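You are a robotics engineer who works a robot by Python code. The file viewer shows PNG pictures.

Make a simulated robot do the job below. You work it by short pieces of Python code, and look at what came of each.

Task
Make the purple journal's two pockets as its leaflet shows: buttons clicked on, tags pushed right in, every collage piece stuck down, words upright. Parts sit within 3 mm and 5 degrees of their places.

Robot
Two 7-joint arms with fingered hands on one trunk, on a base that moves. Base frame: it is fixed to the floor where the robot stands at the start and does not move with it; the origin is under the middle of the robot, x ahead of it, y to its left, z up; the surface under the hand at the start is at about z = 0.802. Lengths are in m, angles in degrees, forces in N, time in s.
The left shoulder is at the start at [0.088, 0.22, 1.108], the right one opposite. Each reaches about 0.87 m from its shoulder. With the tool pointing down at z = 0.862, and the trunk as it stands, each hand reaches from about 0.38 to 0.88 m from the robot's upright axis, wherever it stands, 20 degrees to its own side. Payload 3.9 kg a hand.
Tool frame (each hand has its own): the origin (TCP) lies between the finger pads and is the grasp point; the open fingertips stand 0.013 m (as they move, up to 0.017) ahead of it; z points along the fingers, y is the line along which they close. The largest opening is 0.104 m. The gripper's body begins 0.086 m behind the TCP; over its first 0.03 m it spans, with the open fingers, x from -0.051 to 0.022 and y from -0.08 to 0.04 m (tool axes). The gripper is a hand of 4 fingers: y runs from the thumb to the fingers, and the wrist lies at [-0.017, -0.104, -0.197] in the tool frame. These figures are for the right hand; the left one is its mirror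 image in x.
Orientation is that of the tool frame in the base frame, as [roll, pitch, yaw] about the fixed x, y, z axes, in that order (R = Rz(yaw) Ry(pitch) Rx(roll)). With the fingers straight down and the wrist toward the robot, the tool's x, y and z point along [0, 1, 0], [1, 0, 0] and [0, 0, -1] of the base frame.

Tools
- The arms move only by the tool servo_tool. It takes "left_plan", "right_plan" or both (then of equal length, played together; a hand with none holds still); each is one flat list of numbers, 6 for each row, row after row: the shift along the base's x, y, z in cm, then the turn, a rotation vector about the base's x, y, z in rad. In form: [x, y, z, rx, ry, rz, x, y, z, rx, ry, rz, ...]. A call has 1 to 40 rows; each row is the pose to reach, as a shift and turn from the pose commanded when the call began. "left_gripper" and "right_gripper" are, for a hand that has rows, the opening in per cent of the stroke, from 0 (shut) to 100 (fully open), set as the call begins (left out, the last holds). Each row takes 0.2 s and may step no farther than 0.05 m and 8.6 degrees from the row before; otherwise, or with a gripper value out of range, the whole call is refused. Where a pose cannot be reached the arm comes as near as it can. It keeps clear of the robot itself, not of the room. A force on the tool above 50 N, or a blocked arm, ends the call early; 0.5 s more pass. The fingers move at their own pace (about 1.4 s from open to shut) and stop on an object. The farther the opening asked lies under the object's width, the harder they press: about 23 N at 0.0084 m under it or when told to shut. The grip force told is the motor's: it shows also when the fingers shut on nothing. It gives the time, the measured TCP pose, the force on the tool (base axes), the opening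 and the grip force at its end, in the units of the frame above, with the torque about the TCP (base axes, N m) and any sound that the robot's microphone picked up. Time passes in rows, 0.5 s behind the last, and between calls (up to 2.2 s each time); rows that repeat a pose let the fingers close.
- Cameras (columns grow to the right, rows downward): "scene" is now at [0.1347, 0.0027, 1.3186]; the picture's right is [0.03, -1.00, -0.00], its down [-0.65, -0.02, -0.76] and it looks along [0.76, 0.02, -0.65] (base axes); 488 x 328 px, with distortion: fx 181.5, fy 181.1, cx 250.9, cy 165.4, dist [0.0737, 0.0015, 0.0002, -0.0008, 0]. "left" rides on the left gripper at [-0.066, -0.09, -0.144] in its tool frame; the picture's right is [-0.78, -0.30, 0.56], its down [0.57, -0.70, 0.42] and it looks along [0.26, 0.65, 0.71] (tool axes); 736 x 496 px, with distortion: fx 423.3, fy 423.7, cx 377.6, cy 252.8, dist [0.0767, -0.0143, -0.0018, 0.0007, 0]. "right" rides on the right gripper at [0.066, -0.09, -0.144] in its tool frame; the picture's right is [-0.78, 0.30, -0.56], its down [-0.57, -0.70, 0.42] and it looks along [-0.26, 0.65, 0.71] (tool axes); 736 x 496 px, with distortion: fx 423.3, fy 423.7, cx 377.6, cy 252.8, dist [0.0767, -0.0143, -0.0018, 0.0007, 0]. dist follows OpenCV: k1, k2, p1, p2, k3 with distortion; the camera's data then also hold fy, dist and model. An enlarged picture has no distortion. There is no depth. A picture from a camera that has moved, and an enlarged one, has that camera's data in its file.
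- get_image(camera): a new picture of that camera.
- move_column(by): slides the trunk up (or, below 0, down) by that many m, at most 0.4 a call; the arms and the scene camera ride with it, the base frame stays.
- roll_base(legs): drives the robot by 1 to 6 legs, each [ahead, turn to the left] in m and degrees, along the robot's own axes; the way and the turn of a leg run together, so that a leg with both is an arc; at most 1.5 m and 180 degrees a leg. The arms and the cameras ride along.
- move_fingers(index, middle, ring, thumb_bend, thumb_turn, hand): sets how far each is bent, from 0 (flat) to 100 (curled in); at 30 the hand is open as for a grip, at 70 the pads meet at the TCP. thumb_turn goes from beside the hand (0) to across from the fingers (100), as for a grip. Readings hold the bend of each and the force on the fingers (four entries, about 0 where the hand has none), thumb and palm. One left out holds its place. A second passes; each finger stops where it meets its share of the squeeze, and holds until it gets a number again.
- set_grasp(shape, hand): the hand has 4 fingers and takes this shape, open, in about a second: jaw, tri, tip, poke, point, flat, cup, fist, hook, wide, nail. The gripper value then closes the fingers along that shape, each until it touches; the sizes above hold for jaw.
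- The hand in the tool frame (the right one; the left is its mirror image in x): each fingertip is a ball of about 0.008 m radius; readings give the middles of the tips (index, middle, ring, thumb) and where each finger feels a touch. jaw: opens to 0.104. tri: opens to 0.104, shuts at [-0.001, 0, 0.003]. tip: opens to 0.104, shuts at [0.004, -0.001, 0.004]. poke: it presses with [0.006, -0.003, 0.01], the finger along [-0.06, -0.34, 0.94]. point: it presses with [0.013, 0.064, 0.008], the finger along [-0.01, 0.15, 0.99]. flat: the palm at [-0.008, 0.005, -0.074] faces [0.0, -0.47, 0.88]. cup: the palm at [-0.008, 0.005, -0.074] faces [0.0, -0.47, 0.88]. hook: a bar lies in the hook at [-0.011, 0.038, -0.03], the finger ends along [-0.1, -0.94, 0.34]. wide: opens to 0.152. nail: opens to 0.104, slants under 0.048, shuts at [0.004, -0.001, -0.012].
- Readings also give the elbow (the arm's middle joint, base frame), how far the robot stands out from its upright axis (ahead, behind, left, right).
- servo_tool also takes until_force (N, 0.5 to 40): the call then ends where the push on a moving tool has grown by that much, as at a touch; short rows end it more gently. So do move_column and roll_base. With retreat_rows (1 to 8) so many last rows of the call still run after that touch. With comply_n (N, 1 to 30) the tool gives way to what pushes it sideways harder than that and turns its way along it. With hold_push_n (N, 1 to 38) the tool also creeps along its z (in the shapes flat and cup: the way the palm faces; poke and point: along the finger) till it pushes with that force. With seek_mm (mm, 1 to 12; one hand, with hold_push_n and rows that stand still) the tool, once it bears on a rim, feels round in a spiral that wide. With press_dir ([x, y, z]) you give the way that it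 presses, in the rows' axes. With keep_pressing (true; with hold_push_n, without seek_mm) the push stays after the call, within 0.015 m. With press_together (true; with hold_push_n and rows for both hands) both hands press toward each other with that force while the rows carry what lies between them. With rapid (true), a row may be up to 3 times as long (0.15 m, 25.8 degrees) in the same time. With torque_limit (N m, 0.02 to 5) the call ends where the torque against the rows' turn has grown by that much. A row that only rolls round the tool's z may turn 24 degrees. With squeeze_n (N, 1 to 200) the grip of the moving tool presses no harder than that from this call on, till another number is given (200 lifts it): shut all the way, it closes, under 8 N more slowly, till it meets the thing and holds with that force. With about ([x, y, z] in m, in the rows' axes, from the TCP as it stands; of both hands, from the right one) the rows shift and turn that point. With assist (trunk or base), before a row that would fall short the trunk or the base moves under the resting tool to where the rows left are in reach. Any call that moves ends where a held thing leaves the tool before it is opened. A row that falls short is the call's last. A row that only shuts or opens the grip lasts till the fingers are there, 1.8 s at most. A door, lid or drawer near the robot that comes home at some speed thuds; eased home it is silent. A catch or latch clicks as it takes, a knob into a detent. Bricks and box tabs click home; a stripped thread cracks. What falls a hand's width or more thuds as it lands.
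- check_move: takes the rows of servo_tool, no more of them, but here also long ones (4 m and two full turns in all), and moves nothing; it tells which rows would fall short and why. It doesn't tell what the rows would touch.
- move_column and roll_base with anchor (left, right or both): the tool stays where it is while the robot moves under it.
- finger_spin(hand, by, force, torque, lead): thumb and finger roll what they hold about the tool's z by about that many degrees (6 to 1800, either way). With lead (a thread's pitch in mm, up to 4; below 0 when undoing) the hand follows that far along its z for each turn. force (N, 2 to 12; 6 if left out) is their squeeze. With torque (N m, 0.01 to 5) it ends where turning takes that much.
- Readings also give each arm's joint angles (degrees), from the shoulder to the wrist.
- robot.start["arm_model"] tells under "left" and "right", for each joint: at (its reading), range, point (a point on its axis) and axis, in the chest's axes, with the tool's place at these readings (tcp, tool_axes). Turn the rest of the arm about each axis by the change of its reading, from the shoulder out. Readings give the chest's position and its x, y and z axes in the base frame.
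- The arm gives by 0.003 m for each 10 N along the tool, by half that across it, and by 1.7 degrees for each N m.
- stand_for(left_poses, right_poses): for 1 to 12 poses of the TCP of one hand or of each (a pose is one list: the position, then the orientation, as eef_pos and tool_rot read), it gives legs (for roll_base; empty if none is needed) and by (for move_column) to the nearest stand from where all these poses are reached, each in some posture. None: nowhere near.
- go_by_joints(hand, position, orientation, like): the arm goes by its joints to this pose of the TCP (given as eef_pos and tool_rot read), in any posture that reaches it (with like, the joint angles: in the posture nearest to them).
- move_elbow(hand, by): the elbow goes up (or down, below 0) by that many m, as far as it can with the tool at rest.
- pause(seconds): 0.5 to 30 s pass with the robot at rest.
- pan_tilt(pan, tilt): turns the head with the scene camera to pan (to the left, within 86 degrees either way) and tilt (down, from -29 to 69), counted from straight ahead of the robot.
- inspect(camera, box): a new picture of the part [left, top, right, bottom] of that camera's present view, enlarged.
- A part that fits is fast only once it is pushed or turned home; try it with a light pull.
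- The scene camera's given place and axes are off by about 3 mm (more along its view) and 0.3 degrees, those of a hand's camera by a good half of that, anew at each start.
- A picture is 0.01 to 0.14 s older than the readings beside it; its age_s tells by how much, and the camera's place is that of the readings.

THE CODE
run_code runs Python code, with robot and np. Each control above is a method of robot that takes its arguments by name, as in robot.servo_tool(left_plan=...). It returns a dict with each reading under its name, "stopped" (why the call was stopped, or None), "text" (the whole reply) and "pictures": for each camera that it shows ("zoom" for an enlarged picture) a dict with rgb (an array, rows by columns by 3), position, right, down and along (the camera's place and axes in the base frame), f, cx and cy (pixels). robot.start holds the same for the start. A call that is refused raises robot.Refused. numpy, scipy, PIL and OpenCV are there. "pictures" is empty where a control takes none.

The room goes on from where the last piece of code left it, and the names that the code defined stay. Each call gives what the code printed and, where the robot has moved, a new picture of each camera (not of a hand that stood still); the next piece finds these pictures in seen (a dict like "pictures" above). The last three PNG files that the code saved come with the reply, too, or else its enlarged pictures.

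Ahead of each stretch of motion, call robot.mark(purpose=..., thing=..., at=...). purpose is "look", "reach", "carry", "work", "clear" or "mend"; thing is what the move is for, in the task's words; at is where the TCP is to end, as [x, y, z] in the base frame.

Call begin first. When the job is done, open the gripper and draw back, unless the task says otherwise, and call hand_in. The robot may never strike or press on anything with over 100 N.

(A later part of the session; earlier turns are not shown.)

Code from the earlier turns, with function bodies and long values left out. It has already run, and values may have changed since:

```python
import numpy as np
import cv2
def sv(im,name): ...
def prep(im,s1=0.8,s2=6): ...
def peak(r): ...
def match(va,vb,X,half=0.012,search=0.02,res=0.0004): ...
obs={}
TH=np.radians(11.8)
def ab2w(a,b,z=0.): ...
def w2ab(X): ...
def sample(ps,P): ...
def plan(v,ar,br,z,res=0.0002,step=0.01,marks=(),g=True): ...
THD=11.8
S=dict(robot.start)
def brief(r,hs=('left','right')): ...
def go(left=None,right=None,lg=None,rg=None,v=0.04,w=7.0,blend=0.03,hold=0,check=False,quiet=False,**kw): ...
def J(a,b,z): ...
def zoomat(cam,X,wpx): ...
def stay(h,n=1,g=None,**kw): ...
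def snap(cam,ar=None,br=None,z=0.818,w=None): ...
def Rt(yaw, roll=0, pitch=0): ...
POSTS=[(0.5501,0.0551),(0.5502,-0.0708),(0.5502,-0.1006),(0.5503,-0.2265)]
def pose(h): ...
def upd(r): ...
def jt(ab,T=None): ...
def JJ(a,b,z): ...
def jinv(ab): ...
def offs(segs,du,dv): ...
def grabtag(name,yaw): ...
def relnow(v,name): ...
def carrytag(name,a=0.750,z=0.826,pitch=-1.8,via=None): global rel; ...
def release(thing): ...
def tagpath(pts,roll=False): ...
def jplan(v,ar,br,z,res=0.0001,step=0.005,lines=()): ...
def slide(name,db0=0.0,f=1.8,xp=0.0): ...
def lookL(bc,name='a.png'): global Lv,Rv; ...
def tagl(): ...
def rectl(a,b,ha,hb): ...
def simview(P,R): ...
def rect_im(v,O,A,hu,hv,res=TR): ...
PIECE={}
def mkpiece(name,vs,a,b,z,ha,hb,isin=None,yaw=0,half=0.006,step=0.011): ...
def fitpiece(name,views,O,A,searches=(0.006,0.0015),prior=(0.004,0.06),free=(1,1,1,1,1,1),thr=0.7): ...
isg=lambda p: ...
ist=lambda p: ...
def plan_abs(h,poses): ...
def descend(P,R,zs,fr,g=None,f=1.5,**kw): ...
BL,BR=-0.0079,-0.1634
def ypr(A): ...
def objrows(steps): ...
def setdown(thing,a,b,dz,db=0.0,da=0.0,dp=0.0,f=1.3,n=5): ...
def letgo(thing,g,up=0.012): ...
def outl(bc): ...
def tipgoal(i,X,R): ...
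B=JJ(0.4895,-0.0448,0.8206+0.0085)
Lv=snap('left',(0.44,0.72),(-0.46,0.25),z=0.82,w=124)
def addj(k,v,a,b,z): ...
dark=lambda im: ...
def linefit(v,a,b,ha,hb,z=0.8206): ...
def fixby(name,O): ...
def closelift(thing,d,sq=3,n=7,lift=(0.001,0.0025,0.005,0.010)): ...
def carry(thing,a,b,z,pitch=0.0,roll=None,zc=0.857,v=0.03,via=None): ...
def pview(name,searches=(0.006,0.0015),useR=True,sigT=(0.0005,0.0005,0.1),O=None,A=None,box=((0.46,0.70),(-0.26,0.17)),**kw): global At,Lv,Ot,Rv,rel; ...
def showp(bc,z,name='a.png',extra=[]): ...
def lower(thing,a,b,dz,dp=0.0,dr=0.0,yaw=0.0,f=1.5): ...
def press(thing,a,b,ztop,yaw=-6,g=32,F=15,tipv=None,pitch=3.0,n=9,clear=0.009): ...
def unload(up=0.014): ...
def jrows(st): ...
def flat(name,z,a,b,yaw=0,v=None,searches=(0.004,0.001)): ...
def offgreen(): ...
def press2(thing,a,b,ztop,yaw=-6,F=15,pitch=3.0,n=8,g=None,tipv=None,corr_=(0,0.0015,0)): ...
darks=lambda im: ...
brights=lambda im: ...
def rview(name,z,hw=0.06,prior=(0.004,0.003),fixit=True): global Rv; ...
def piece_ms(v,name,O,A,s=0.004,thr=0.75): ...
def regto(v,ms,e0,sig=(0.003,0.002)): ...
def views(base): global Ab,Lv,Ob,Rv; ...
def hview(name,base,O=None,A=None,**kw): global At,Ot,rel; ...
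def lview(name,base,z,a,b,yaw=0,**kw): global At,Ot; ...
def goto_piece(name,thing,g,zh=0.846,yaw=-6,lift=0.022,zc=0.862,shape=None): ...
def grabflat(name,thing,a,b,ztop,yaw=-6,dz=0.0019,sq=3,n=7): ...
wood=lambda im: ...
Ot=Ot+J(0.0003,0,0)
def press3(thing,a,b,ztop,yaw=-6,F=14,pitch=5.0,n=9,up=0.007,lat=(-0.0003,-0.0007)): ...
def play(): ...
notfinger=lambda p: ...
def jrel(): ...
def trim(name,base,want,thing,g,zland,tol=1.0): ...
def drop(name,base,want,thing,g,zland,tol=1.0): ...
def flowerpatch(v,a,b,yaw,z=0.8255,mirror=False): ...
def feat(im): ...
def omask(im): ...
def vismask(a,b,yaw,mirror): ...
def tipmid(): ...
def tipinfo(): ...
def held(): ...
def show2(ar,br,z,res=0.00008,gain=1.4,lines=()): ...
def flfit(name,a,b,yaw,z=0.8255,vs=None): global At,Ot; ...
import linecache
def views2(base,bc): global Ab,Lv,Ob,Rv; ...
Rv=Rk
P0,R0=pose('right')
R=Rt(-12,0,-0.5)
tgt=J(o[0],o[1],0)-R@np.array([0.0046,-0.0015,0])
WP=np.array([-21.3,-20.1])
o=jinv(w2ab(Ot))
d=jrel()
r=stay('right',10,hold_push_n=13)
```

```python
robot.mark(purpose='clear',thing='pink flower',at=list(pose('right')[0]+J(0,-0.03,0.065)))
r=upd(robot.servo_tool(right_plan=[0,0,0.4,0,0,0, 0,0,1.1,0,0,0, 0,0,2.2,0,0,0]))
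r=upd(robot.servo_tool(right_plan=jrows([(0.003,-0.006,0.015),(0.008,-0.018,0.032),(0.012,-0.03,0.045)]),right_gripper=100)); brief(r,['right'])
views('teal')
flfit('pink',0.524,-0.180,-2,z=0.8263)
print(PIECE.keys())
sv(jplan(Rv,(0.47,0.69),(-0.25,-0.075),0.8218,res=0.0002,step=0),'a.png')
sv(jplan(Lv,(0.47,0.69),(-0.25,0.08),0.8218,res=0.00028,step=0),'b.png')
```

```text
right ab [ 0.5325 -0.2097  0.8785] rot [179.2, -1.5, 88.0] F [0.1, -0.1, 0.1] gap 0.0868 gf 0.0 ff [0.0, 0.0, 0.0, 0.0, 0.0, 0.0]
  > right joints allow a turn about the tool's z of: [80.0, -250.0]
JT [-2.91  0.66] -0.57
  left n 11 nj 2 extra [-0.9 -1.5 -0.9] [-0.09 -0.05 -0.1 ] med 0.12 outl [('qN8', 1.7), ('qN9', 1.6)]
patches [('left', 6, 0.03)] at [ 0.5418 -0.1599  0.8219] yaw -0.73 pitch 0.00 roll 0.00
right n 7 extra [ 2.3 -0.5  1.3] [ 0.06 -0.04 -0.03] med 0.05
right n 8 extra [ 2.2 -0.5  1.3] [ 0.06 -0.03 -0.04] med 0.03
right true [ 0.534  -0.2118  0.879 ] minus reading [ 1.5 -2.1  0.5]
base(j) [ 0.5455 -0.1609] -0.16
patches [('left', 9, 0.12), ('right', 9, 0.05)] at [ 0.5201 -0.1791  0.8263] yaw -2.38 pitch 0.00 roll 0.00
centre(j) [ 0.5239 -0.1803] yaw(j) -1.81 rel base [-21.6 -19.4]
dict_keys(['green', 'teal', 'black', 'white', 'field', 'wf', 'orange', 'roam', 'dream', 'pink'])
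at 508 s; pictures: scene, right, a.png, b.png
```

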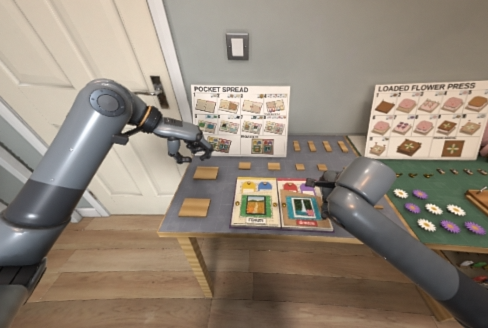

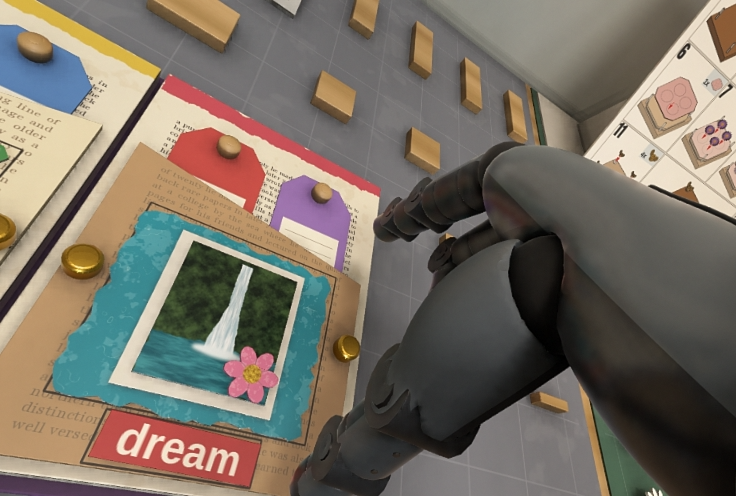

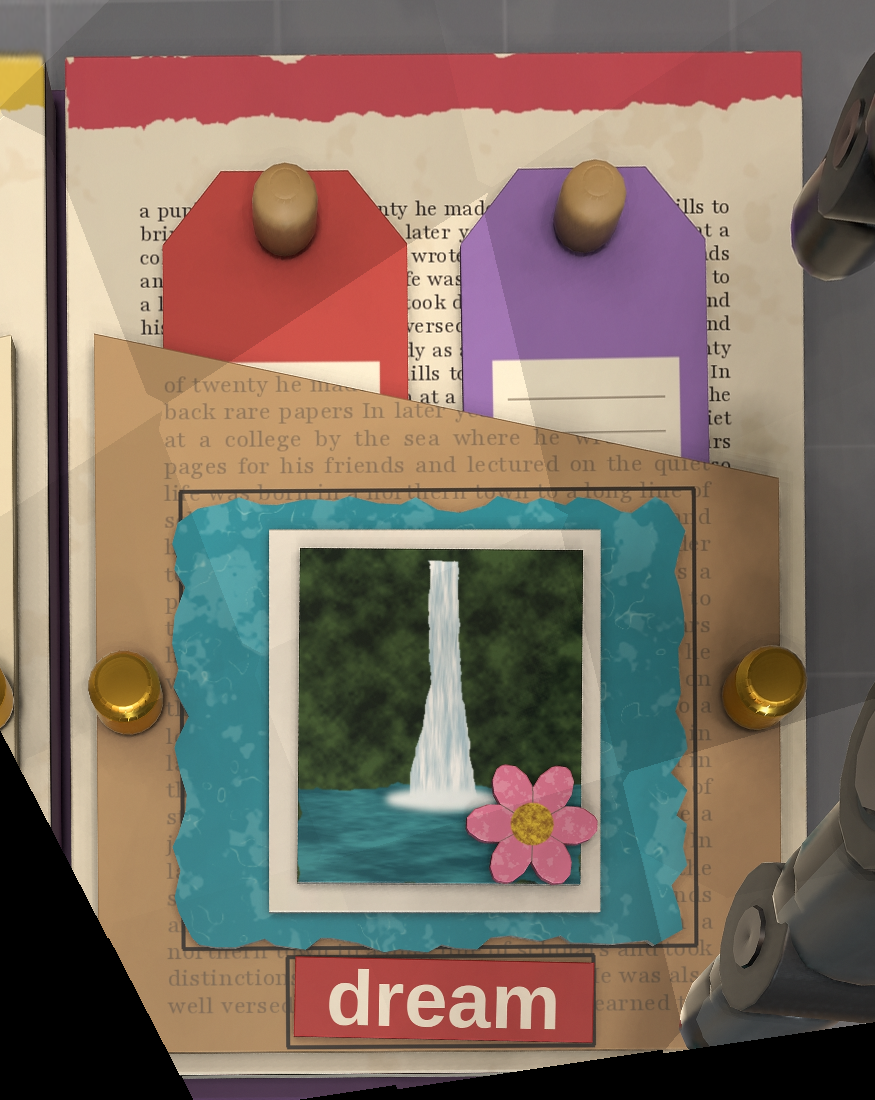

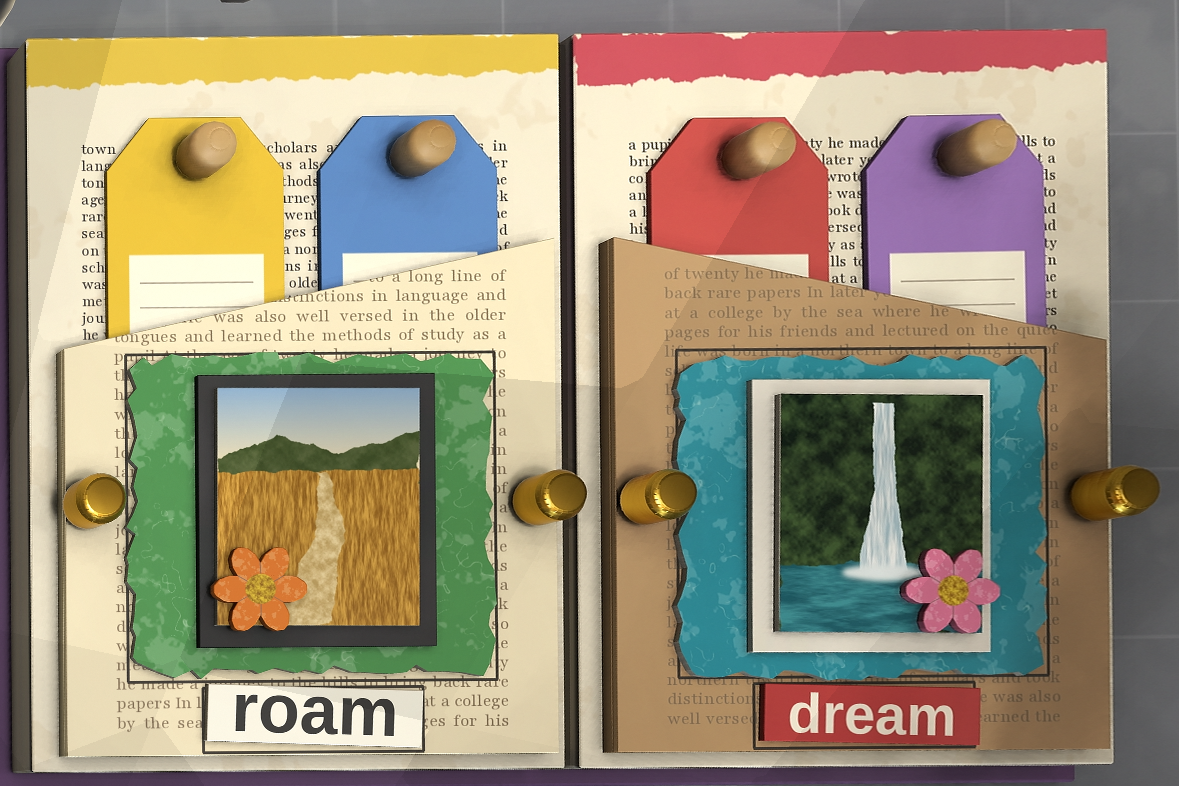

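```python
Rv2=snap('right',(0.475,0.60),(-0.245,-0.09),z=0.8215,w=110); Rv2.extra=Rv.extra.copy()
for v_ in (Rv2,Lv):
    lf=linefit(v_,0.547,BR+0.0005,0.046,0.052); print(v_.cam,lf); 
    print('   outline centre',round((lf['top'].mean()+lf['bot'].mean())/2,5),round((lf['left'].mean()+lf['right'].mean())/2,5))
    print('   label outline',linefit(v_,0.490,BR,0.0091,0.031))
ar_,br_=(0.495,0.598),(-0.220,-0.105); res_=0.0001
imT=jplan(Rv2,ar_,br_,0.8219,res=res_,step=0); sv(imT,'a.png')
```

```text
right {'top': array([0.5931, 0.5927]), 'bot': array([0.5009, 0.5006]), 'left': array([-0.1109, -0.1109]), 'right': array([-0.2146, -0.2143])}
   outline centre 0.54682 -0.16268
   label outline {'top': array([0.4991, 0.4994]), 'bot': array([0.4812, 0.4808]), 'left': array([-0.1328, -0.1327]), 'right': array([-0.1941, -0.1942])}
left {'top': array([0.5932, 0.5928]), 'bot': array([0.5008, 0.5005]), 'left': array([-0.1112, -0.1106]), 'right': array([-0.2151, -0.2146])}
   outline centre 0.54682 -0.16288
   label outline {'top': array([0.4991, 0.4994]), 'bot': array([0.4812, 0.4807]), 'left': array([-0.133 , -0.1327]), 'right': array([-0.1944, -0.1944])}
at 508 s; pictures: a.png
```

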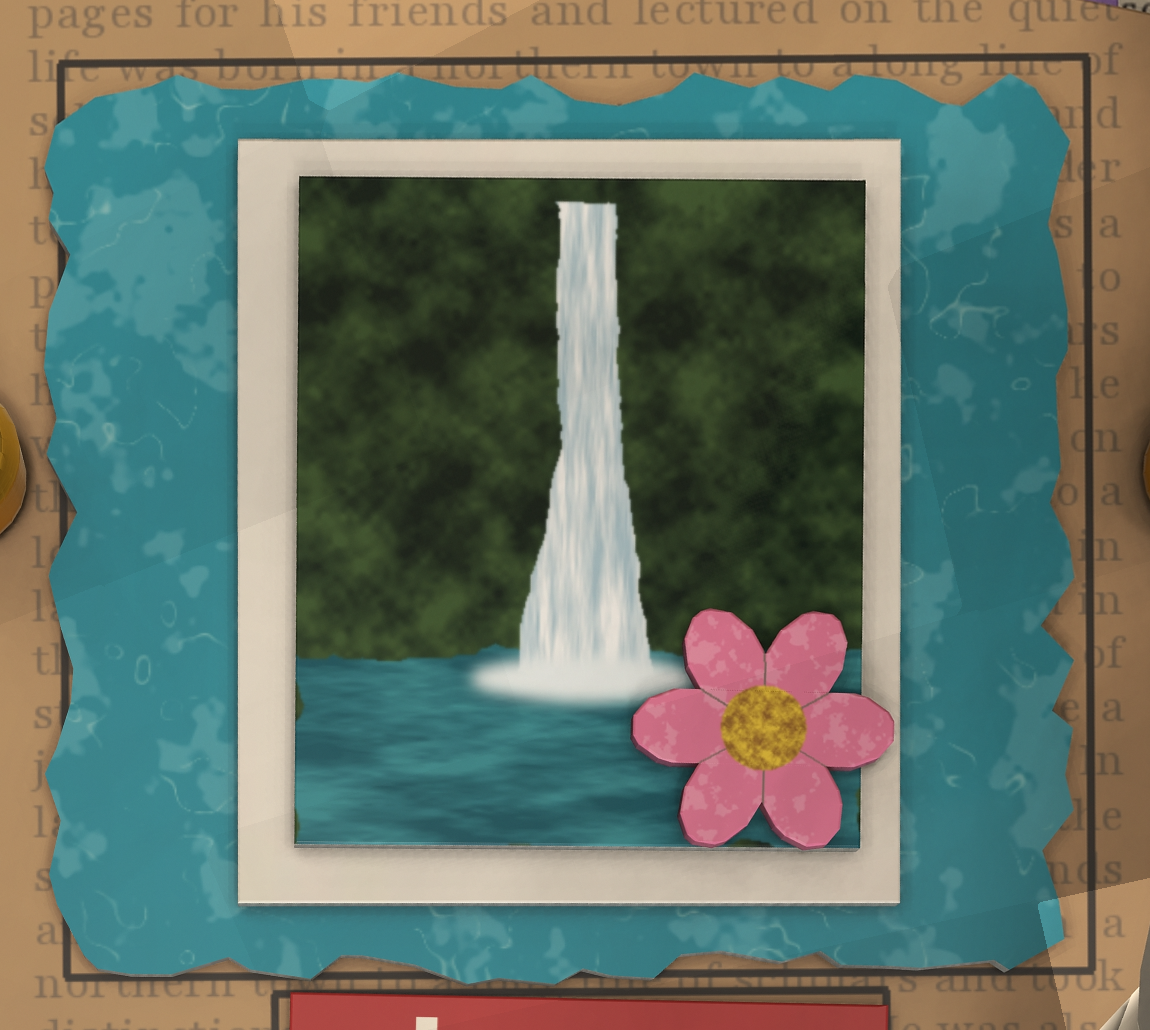

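```python
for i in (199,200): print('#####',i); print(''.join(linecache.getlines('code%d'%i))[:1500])
print(POSTS,BL,BR)
Rv3=snap('right',(0.465,0.69),(-0.25,-0.07),z=0.818,w=110); Rv3.extra=Rv.extra.copy()
def strip(v,ar,br,z,res=0.00004): return jplan(v,ar,br,z,res=res,step=0.002)
a1=np.hstack([strip(Rv3,(0.590,0.602),(-0.100,-0.080),z) for z in (0.8164,0.8206)])
a2=np.hstack([strip(Rv3,(0.575,0.587),(-0.244,-0.224),z) for z in (0.8164,0.8206)])
a3=np.hstack([strip(Rv3,(0.470,0.484),(-0.150,-0.130),z) for z in (0.8164,0.8206)])
sv(np.vstack([a1,a2,a3]),'a.png')
```

```text
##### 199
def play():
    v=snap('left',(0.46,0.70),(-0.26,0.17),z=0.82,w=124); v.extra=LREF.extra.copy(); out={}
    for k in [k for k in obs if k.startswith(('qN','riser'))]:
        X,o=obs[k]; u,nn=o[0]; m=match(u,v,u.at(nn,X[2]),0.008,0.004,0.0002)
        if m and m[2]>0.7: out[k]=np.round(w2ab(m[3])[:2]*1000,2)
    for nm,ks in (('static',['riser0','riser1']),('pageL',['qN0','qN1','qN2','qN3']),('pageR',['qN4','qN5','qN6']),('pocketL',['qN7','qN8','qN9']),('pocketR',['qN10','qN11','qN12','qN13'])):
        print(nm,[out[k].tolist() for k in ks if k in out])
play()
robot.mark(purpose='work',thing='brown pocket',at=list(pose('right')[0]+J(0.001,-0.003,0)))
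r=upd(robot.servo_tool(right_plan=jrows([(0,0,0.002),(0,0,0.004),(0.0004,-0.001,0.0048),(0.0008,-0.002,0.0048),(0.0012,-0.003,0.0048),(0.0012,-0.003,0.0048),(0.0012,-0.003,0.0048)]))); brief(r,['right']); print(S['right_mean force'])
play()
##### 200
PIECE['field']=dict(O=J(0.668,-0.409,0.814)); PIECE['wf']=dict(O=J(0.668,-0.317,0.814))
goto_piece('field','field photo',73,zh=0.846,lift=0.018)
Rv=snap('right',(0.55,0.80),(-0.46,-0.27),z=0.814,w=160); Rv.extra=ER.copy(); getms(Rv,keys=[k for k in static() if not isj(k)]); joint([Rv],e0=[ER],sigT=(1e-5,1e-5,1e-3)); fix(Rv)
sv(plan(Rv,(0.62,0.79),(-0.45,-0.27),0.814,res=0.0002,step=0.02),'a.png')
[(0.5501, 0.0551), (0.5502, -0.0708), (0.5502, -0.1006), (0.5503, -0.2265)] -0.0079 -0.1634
at 508 s; pictures: a.png
```

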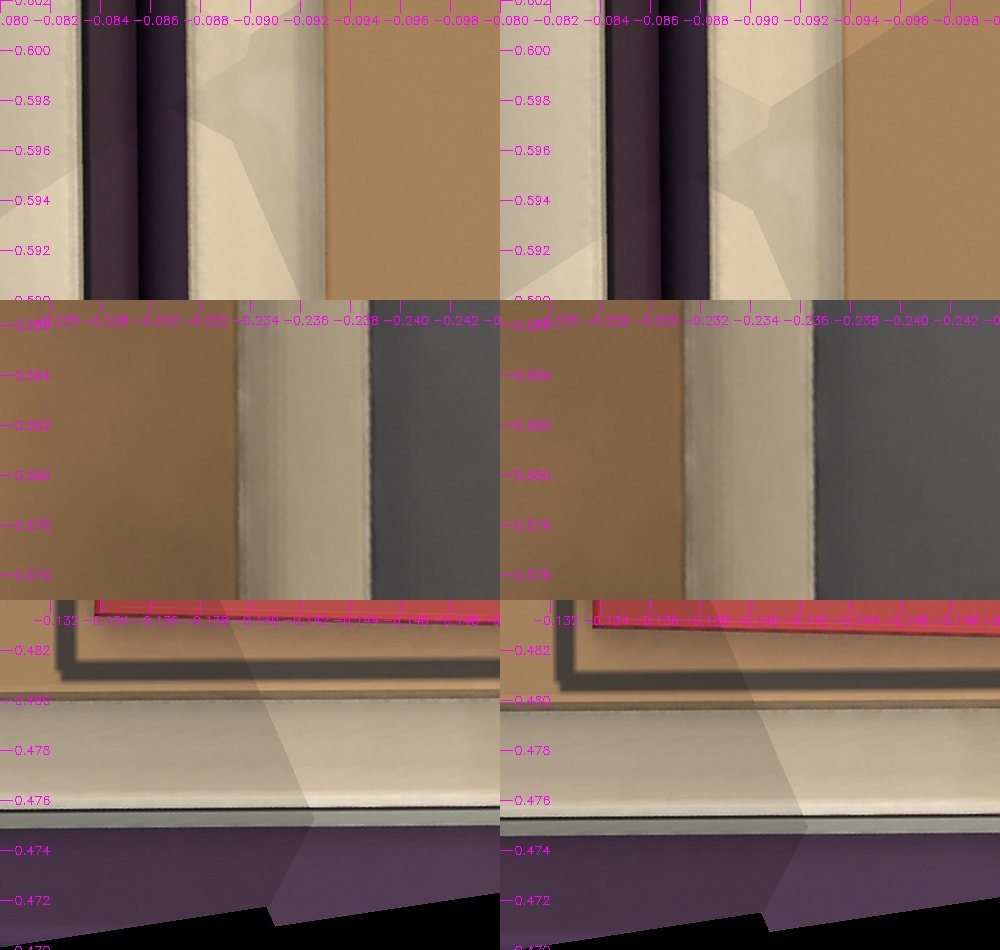

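```python
for k in [k for k in obs if k.startswith('qN')]:
    X,o=obs[k]; u,nn=o[0]; m=match(u,Lv,u.at(nn,X[2]),0.008,0.004,0.0002)
    if m: print(k,np.round(w2ab(X),4),'now-ref(j) mm',np.round((jinv(w2ab(m[3]))-w2ab(X))[:2]*1000,2),round(m[2],2))
L2=snap('left',(0.465,0.69),(-0.25,0.08),z=0.818,w=80); L2.extra=Lv.extra.copy()
a1=np.hstack([strip(L2,(0.500,0.510),(0.054,0.074),z) for z in (0.8164,0.8206)])
a2=np.hstack([strip(L2,(0.500,0.510),(-0.090,-0.070),z) for z in (0.8164,0.8206)])
a3=np.hstack([strip(L2,(0.470,0.484),(0.030,0.050),z) for z in (0.8164,0.8206)])
a4=np.hstack([strip(L2,(0.470,0.484),(-0.070,-0.050),z) for z in (0.8164,0.8206)])
sv(np.vstack([a1,a2,a3,a4]),'a.png')
a1=np.hstack([strip(L2,(0.470,0.484),(-0.125,-0.105),z) for z in (0.8164,0.8206)])
a2=np.hstack([strip(L2,(0.470,0.484),(-0.225,-0.205),z) for z in (0.8164,0.8206)])
a3=np.hstack([strip(L2,(0.500,0.510),(-0.102,-0.082),z) for z in (0.8164,0.8206)])
sv(np.vstack([a1,a2,a3]),'b.png')
print(linefit(L2,0.547,BL,0.046,0.052)); print(linefit(L2,0.490,BL,0.0091,0.031))
```

```text
qN0 [0.668  0.05   0.8164] now-ref(j) mm [-665.46  -56.21] 0.84
qN1 [0.668  0.01   0.8164] now-ref(j) mm [-666.02  -15.77] 0.64
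qN2 [ 0.668  -0.03    0.8164] now-ref(j) mm [-665.22   23.16] 0.89
qN3 [ 0.668  -0.065   0.8164] now-ref(j) mm [-665.26   58.58] 0.92
qN4 [ 0.668  -0.105   0.8164] now-ref(j) mm [-665.45   98.86] 0.78
qN5 [ 0.668  -0.16    0.8164] now-ref(j) mm [-665.05  153.76] 0.92
qN6 [ 0.668  -0.215   0.8164] now-ref(j) mm [-665.41  209.76] 0.56
qN7 [0.491  0.036  0.8206] now-ref(j) mm [-489.73  -43.47] 0.56
qN8 [ 0.491  -0.052   0.8206] now-ref(j) mm [-489.56   44.71] 0.74
qN9 [ 0.61   -0.052   0.8206] now-ref(j) mm [-608.64   44.82] 0.84
qN10 [ 0.491  -0.118   0.8206] now-ref(j) mm [-487.76  111.91] 0.43
qN11 [ 0.491  -0.207   0.8206] now-ref(j) mm [-487.98  200.3 ] 0.84
qN12 [ 0.606  -0.118   0.8206] now-ref(j) mm [-603.21  111.52] 0.81
qN13 [ 0.603  -0.145   0.8206] now-ref(j) mm [-600.5   138.69] 0.57
{'top': array([0.5919, 0.5916]), 'bot': array([0.5006, 0.5006]), 'left': array([0.0434, 0.0437]), 'right': array([-0.0596, -0.0596])}
{'top': array([0.4988, 0.4993]), 'bot': array([0.4799, 0.4796]), 'left': array([0.0221, 0.0221]), 'right': array([-0.0396, -0.0396])}
at 508 s; pictures: a.png, b.png
```

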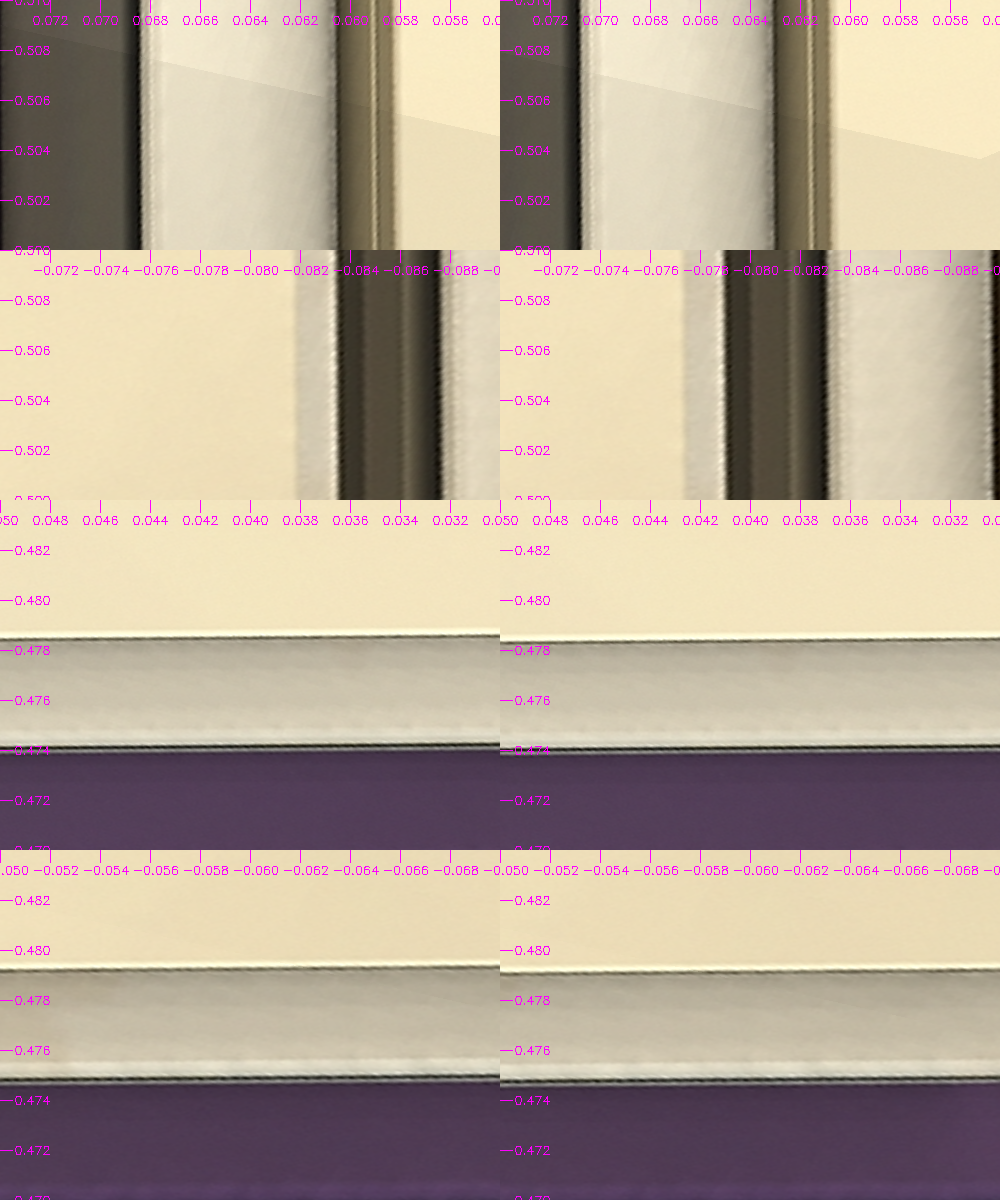

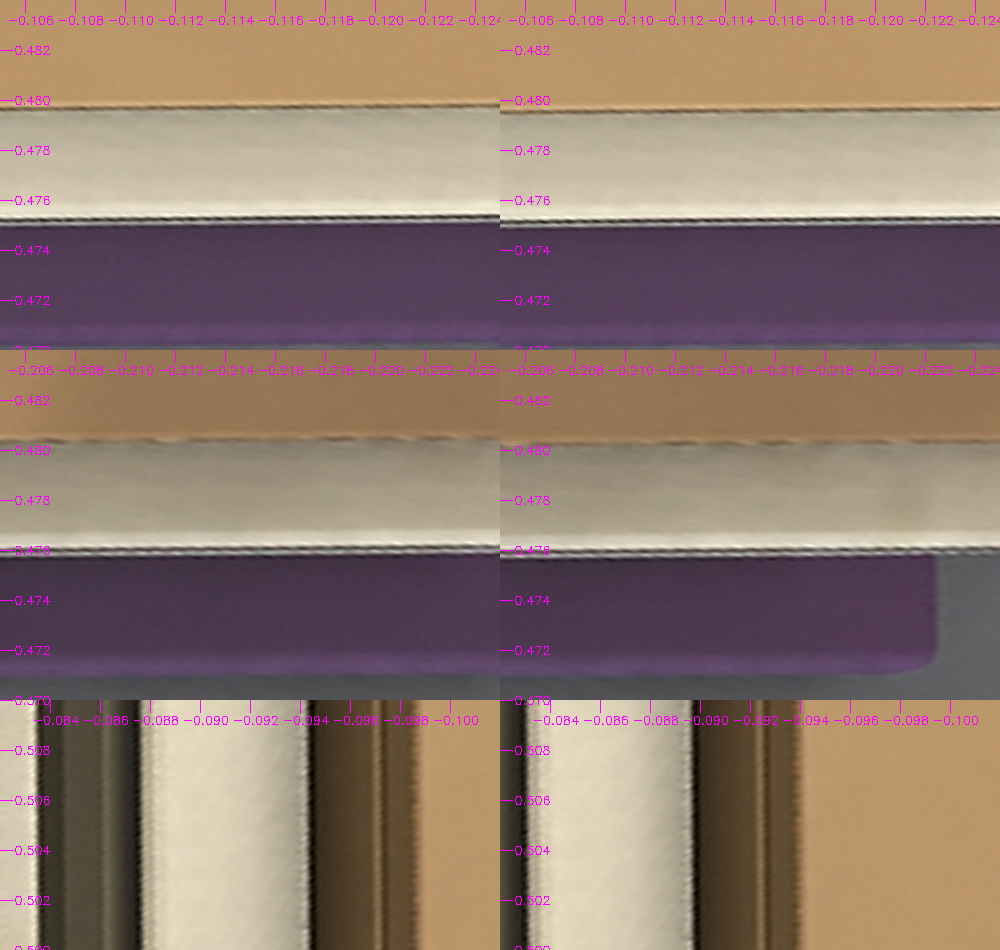

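```python
ims=[]
for nm in ('R8','R9','L16','L17','R10','R11'):
    v_=globals()[nm]; row=[]
    for p_ in POSTS:
        im_=plan(v_,(p_[0]-0.008,p_[0]+0.008),(p_[1]-0.008,p_[1]+0.008),0.8206,0.00008,0.004); row.append(im_)
    row=np.hstack(row).copy(); cv2.putText(row,nm,(5,190),0,0.6,(255,255,0),2); ims.append(row)
sv(np.vstack(ims),'a.png')
```

```text
at 508 s; pictures: a.png
```

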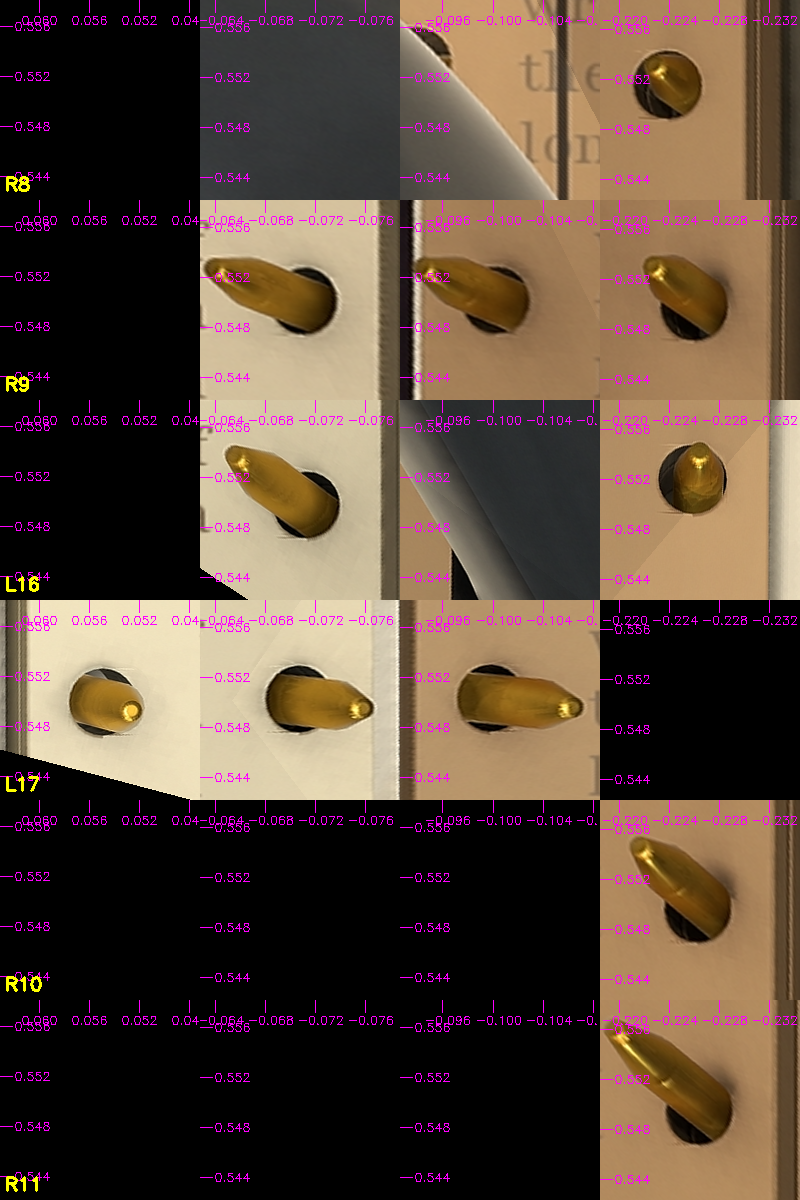

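```python
ims=[]
for nm,b_ in (('R9',-0.2265),('R10',-0.2265),('R9',-0.1006),('L17',-0.0708),('L17',-0.1006)):
    v_=globals()[nm]
    col=[plan(v_,(0.544,0.558),(b_-0.005,b_+0.005),0.8206,0.00005,0.002),plan(v_,(0.470,0.484),(b_-0.005,b_+0.005),0.8206,0.00005,0.002),plan(v_,(0.470,0.484),(b_-0.005,b_+0.005),0.8164,0.00005,0.002)]
    ims.append(np.vstack(col))
sv(np.hstack(ims),'a.png')
```

```text
at 508 s; pictures: a.png
```

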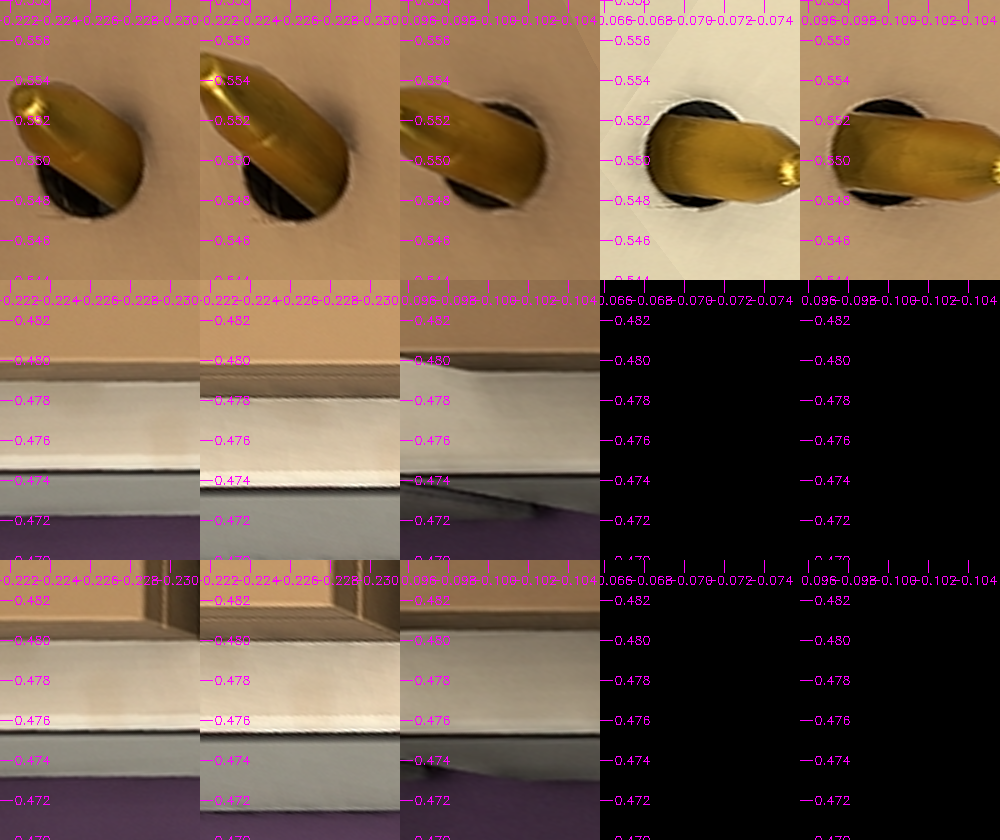

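```python
def margins(v):
    def edge(a0,b0,axis,z,sgn,half=0.003):
        s=np.arange(-half,half,0.00004); t=np.linspace(-0.004,0.004,30); Sg,T=np.meshgrid(s,t)
        q=np.stack([a0+Sg,b0+T,0*T],-1) if axis==0 else np.stack([a0+T,b0+Sg,0*T],-1); q=jt(q)
        g=sample(v.ps,ab2w(q[...,0],q[...,1],z)).astype(float)[...,2].mean(0); d=np.gradient(cv2.GaussianBlur(g[None],(0,0),3)[0])*sgn
        return (a0 if axis==0 else b0)+s[np.argmax(d)]
    out={}
    for b_ in (-0.118,-0.16,-0.212):
        out['bot%.2f'%b_]=round((edge(0.4803,b_,0,0.8206,-1,0.0025)-edge(0.4757,b_,0,0.8164,1,0.002))*1000,2)
    for a_ in (0.50,0.60):
        out['left%.2f'%a_]=round((edge(a_,-0.0876,1,0.8164,-1,0.002)-edge(a_,-0.0948,1,0.8164,1,0.002))*1000,2)
    print(v.cam,out)
margins(L2)
TH=np.array([0.0,-0.058,0.002]); R=Rt(-14,0,-10); B=JJ(0.4727,-0.0870,0.8255+0.007); tgt=B-R@TH
P0,R0=pose('right'); robot.mark(purpose='mend',thing='brown pocket',at=list(tgt+J(0,0,-0.007)))
mid=(P0+tgt)/2; mid[2]=P0[2]-0.008
go(right=[(mid,Rt(-14,0,-6)),(tgt+J(0,-0.004,0.012),R),(tgt,R)],v=0.03,blend=0.02); print(S['right_fingertips'])
views('teal'); tipinfo()
sv(zoomat('left',JJ(0.478,-0.092,0.823),70)['rgb'],'a.png')
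```

```text
left {'bot-0.12': np.float64(4.06), 'bot-0.16': np.float64(4.58), 'bot-0.21': np.float64(3.98), 'left0.50': np.float64(6.68), 'left0.60': np.float64(6.68)}
Traceback (most recent call last):
  File "code257", line 14, in <module>
    TH=np.array([0.0,-0.058,0.002]); R=Rt(-14,0,-10); B=JJ(0.4727,-0.0870,0.8255+0.007); tgt=B-R@TH
                                                        ~~^^^^^^^^^^^^^^^^^^^^^^^^^^^^^
  File "code109", line 8, in JJ
    def JJ(a,b,z): return J(*jt([a,b,z]))
                          ~^^^^^^^^^^^^^^
  File "code13", line 59, in J
    def J(a,b,z): return ab2w(a,b,z)
                         ~~~~^^^^^^^
  File "code12", line 5, in ab2w
    return np.stack([a*np.cos(TH)-b*np.sin(TH),a*np.sin(TH)+b*np.cos(TH),np.zeros_like(a)+z],-1)
           ~~~~~~~~^^^^^^^^^^^^^^^^^^^^^^^^^^^^^^^^^^^^^^^^^^^^^^^^^^^^^^^^^^^^^^^^^^^^^^^^^^^^^
ValueError: all input arrays must have the same shape
at 508 s; pictures: none, as the robot has not moved
```

```python
TH=np.radians(THD); print(THD,np.cos(TH),np.round(w2ab(PIECE['orange']['O']),4))
assert abs(np.cos(TH)-0.97886739)<1e-6
THB=np.array([0.0,-0.058,0.002]); R=Rt(-14,0,-10); Bc=JJ(0.4727,-0.0870,0.8255+0.007); tgt=Bc-R@THB
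P0,R0=pose('right'); robot.mark(purpose='mend',thing='brown pocket',at=list(tgt+J(0,0,-0.007)))
mid=(P0+tgt)/2; mid[2]=P0[2]-0.008
go(right=[(mid,Rt(-14,0,-6)),(tgt+J(0,-0.004,0.012),R),(tgt,R)],v=0.03,blend=0.02); print(S['right_fingertips'])
views('teal'); tipinfo()
sv(zoomat('left',JJ(0.478,-0.092,0.823),70)['rgb'],'a.png')
```

```text
11.8 0.978867388761685 [ 0.7596 -0.3752  0.814 ]
right ab [ 0.5233 -0.099   0.8423] rot [170.1, -0.1, 87.5] F [-0.3, 0.6, 0.1] gap 0.1009 gf 0.0 ff [0.1, 0.1, 0.0, 0.0, 0.0, 0.1]
  > right joints allow a turn about the tool's z of: [20.0, -280.0]
[[0.0121, 0.0588, 0.0024], [-0.0115, -0.0046, -0.0456], [-0.0303, -0.0066, -0.0541], [0.0003, -0.0603, 0.0011]]
JT [-3.43  0.84] -0.57
  left n 10 nj 2 extra [-0.2 -1.1  0.4] [-0.11 -0.05 -0.1 ] med 0.3 outl [('qN8', 0.9), ('qN9', 1.4)]
patches [('left', 6, 0.06)] at [ 0.5413 -0.159   0.8219] yaw -1.01 pitch 0.00 roll 0.00
right n 2 extra [ 1.6 -0.5  0.3] [ 0.01 -0.    0.  ] med 0.03
right n 3 extra [ 1.5 -0.5  0.5] [0.   0.   0.01] med 0.02
right true [ 0.5241 -0.1003  0.8432] minus reading [ 0.7 -1.2  0.9]
base(j) [ 0.5454 -0.1602] -0.44
tips(j) [[0.5872, -0.1037, 0.851], [0.4702, -0.0872, 0.8318]] mid [ 0.5287 -0.0955  0.8414] line -8.0 deg, dz 19.2 mm
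at 510 s; pictures: scene, right, a.png
```

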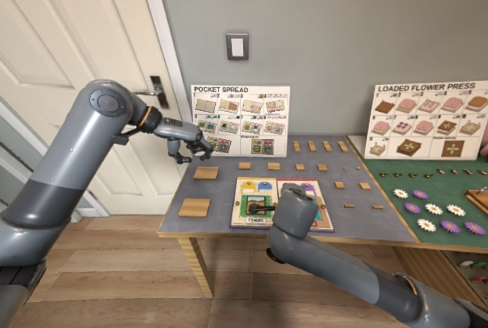

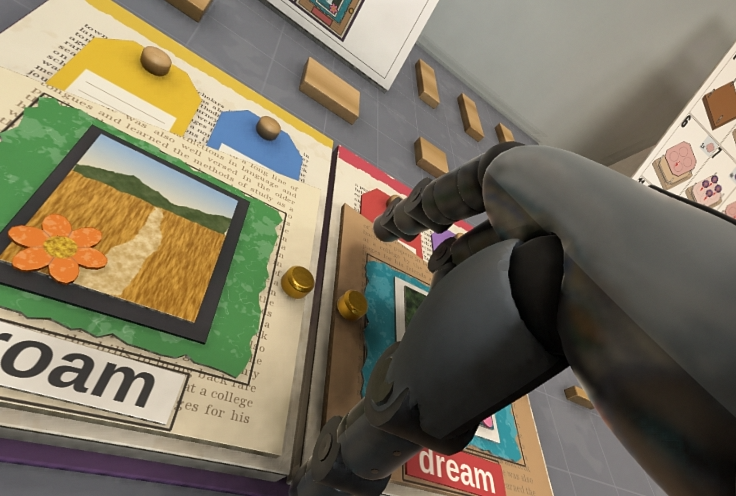

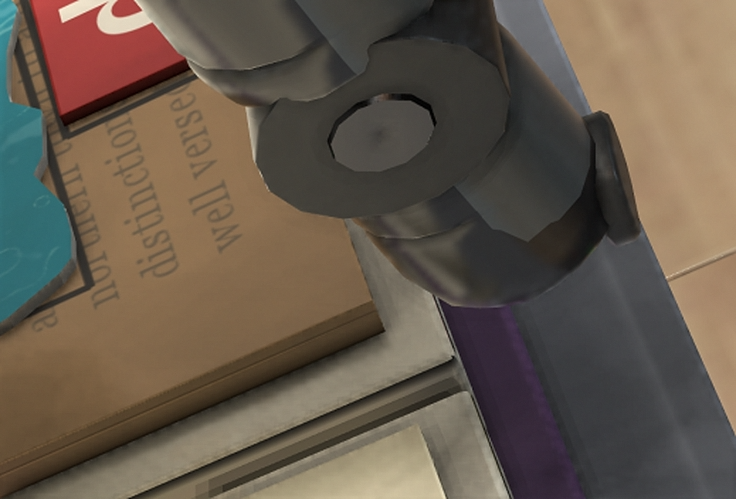

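```python
robot.mark(purpose='mend',thing='brown pocket',at=list(pose('right')[0]+J(0.0068,-0.0044,-0.0062)))
st=[(0.001,0,-0.003),(0.002,0,-0.005),(0.0028,-0.0004,-0.0061)]+[(0.0028+0.0008*i,-0.0004-0.0008*i,-0.0061) for i in range(1,6)]
r=upd(robot.servo_tool(right_plan=jrows(st),until_force=4)); brief(r,['right'])
views('teal'); tipinfo(); margins(Lv)
sv(zoomat('left',JJ(0.478,-0.092,0.823),70)['rgb'],'a.png')
```

```text
right ab [ 0.5307 -0.1019  0.8365] rot [170.2, -0.1, 87.4] F [0.3, 0.4, 0.3] gap 0.101 gf 0.1 ff [0.0, 0.0, 0.0, 0.0, 0.3, 0.0]
  > right_touch: [-, -, -, [-0.0037, -0.0571, 0.0085]]
  > right joints allow a turn about the tool's z of: [20.0, -280.0]
JT [-3.66  1.26] -0.6
  left n 9 nj 2 extra [ 0.  -0.9  1. ] [-0.11 -0.04 -0.1 ] med 0.27 outl [('qN9', 1.2), ('riser1', 0.6)]
patches [('left', 5, 0.12)] at [ 0.5416 -0.1585  0.8219] yaw -0.99 pitch 0.00 roll 0.00
right n 2 extra [ 1.9 -1.1  0.2] [ 0.01 -0.    0.  ] med 0.0
right n 2 extra [ 1.8 -1.1  0.2] [ 0.01 -0.    0.  ] med 0.01
right true [ 0.5317 -0.103   0.8381] minus reading [ 1.  -1.1  1.6]
base(j) [ 0.546  -0.1602] -0.39
tips(j) [[0.5951, -0.1069, 0.8457], [0.4781, -0.0903, 0.8267]] mid [ 0.5366 -0.0986  0.8362] line -8.1 deg, dz 19.0 mm
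left {'bot-0.12': np.float64(4.62), 'bot-0.16': np.float64(2.34), 'bot-0.21': np.float64(4.18), 'left0.50': np.float64(6.88), 'left0.60': np.float64(6.96)}
at 512 s; pictures: scene, right, a.png
```

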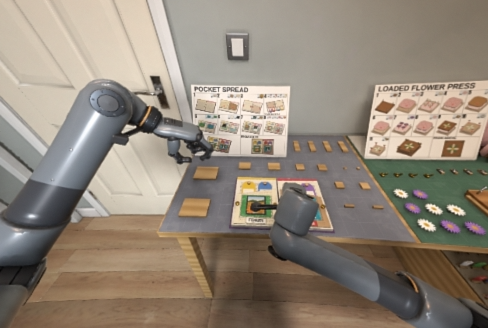

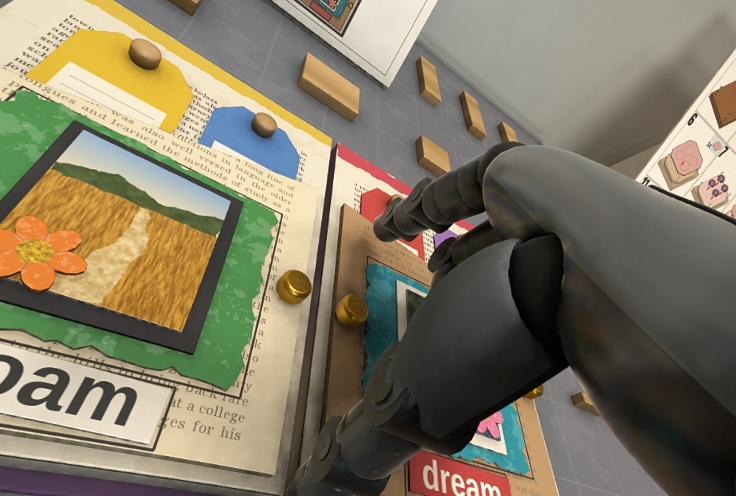

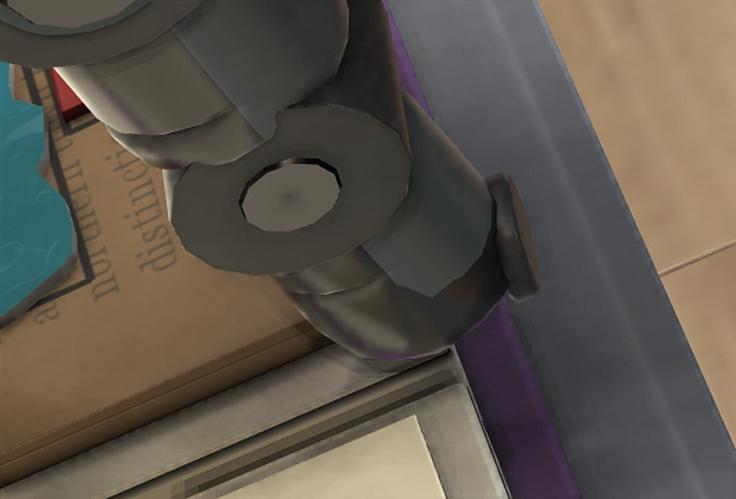

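```python
LPK=L2
def pocketshift(v):
    out={}
    for nm,z_,pts_ in (('page',0.8164,[(0.668,-0.105),(0.668,-0.16),(0.668,-0.215),(0.641,-0.107),(0.668,-0.065),(0.668,-0.03)]),('pocket',0.8206,[(0.491,-0.207),(0.490,-0.118),(0.607,-0.118),(0.601,-0.15),(0.599,-0.19),(0.486,-0.224),(0.612,-0.10)])):
        rs=[]
        for a_,b_ in pts_:
            t_=plan(LPK,(a_-0.003-0.006,a_-0.003+0.006),(b_-0.006,b_+0.006),z_,0.0001,1.0) if False else None
            def patch(w,h):
                A_,B_=np.meshgrid(a_-0.003+h-np.arange(int(round(2*h/0.0001)))*0.0001,b_+0.0007+h-np.arange(int(round(2*h/0.0001)))*0.0001,indexing='ij'); return sample(w.ps,ab2w(A_,B_,z_))
            ii,jj,mx=peak(cv2.matchTemplate(prep(patch(v,0.011)),prep(patch(LPK,0.006)),cv2.TM_CCOEFF_NORMED))
            if mx>0.75: rs.append((a_,b_,round(-(ii-50)*0.1,2),round(-(jj-50)*0.1,2)))
        out[nm]=rs; print(nm,[tuple(float(x) for x in r_) for r_ in rs])
    if out['page'] and out['pocket']: print('pocket rel page',np.round(np.median(np.array(out['pocket'])[:,2:],0)-np.median(np.array(out['page'])[:,2:],0),2))
pocketshift(Lv)
robot.mark(purpose='mend',thing='brown pocket',at=list(pose('right')[0]+J(0.0015,-0.0013,-0.0006)))
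st=[(0.0003,-0.0003,-0.0003),(0.0007,-0.0006,-0.0005),(0.0011,-0.001,-0.0006),(0.0015,-0.0013,-0.0006)]
r=upd(robot.servo_tool(right_plan=jrows(st),until_force=3)); brief(r,['right'])
views('teal'); tipinfo(); margins(Lv); pocketshift(Lv)
sv(zoomat('left',JJ(0.478,-0.092,0.823),70)['rgb'],'a.png')
```

```text
page [(0.668, -0.105, -0.8399999737739563, 0.9200000166893005), (0.668, -0.16, -0.9300000071525574, 1.0399999618530273), (0.668, -0.215, -0.9300000071525574, 1.25), (0.641, -0.107, -0.6899999976158142, 1.0)]
pocket [(0.607, -0.118, -0.38999998569488525, 0.9599999785423279)]
pocket rel page [ 0.5  -0.06]
right ab [ 0.5322 -0.103   0.8365] rot [170.2, -0.2, 87.5] F [0.2, 0.8, 0.4] gap 0.1001 gf 0.1 ff [0.0, 0.0, 0.0, 0.1, 0.7, 0.0]
  > right_touch: [-, -, -, [-0.0029, -0.0571, 0.0073]]
  > right joints allow a turn about the tool's z of: [20.0, -280.0]
JT [-3.12  0.95] -0.58
  left n 8 nj 2 extra [-0.8 -1.4 -0.3] [-0.1  -0.05 -0.1 ] med 0.18 outl [('qN9', 1.5)]
patches [('left', 6, 0.03)] at [ 0.5424 -0.1604  0.8219] yaw -0.64 pitch 0.00 roll 0.00
right n 2 extra [ 1.8 -0.2  0.5] [ 0. -0. -0.] med 0.03
right n 2 extra [ 1.8 -0.2  0.5] [ 0. -0. -0.] med 0.02
right true [ 0.5327 -0.1046  0.8374] minus reading [ 0.5 -1.6  0.9]
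base(j) [ 0.5463 -0.1617] -0.06
tips(j) [[0.5956, -0.1081, 0.8451], [0.4775, -0.0929, 0.8257]] mid [ 0.5365 -0.1005  0.8354] line -7.3 deg, dz 19.4 mm
left {'bot-0.12': np.float64(8.54), 'bot-0.16': np.float64(3.9), 'bot-0.21': np.float64(4.78), 'left0.50': np.float64(7.76), 'left0.60': np.float64(7.6)}
page [(0.668, -0.105, -0.23000000417232513, 0.38999998569488525), (0.668, -0.16, -0.25999999046325684, 0.4000000059604645), (0.668, -0.215, -0.20999999344348907, 0.44999998807907104), (0.641, -0.107, -0.12999999523162842, 0.3100000023841858)]
pocket [(0.607, -0.118, 0.49000000953674316, -0.5299999713897705)]
pocket rel page [ 0.71 -0.92]
at 513 s; pictures: scene, a.png
```

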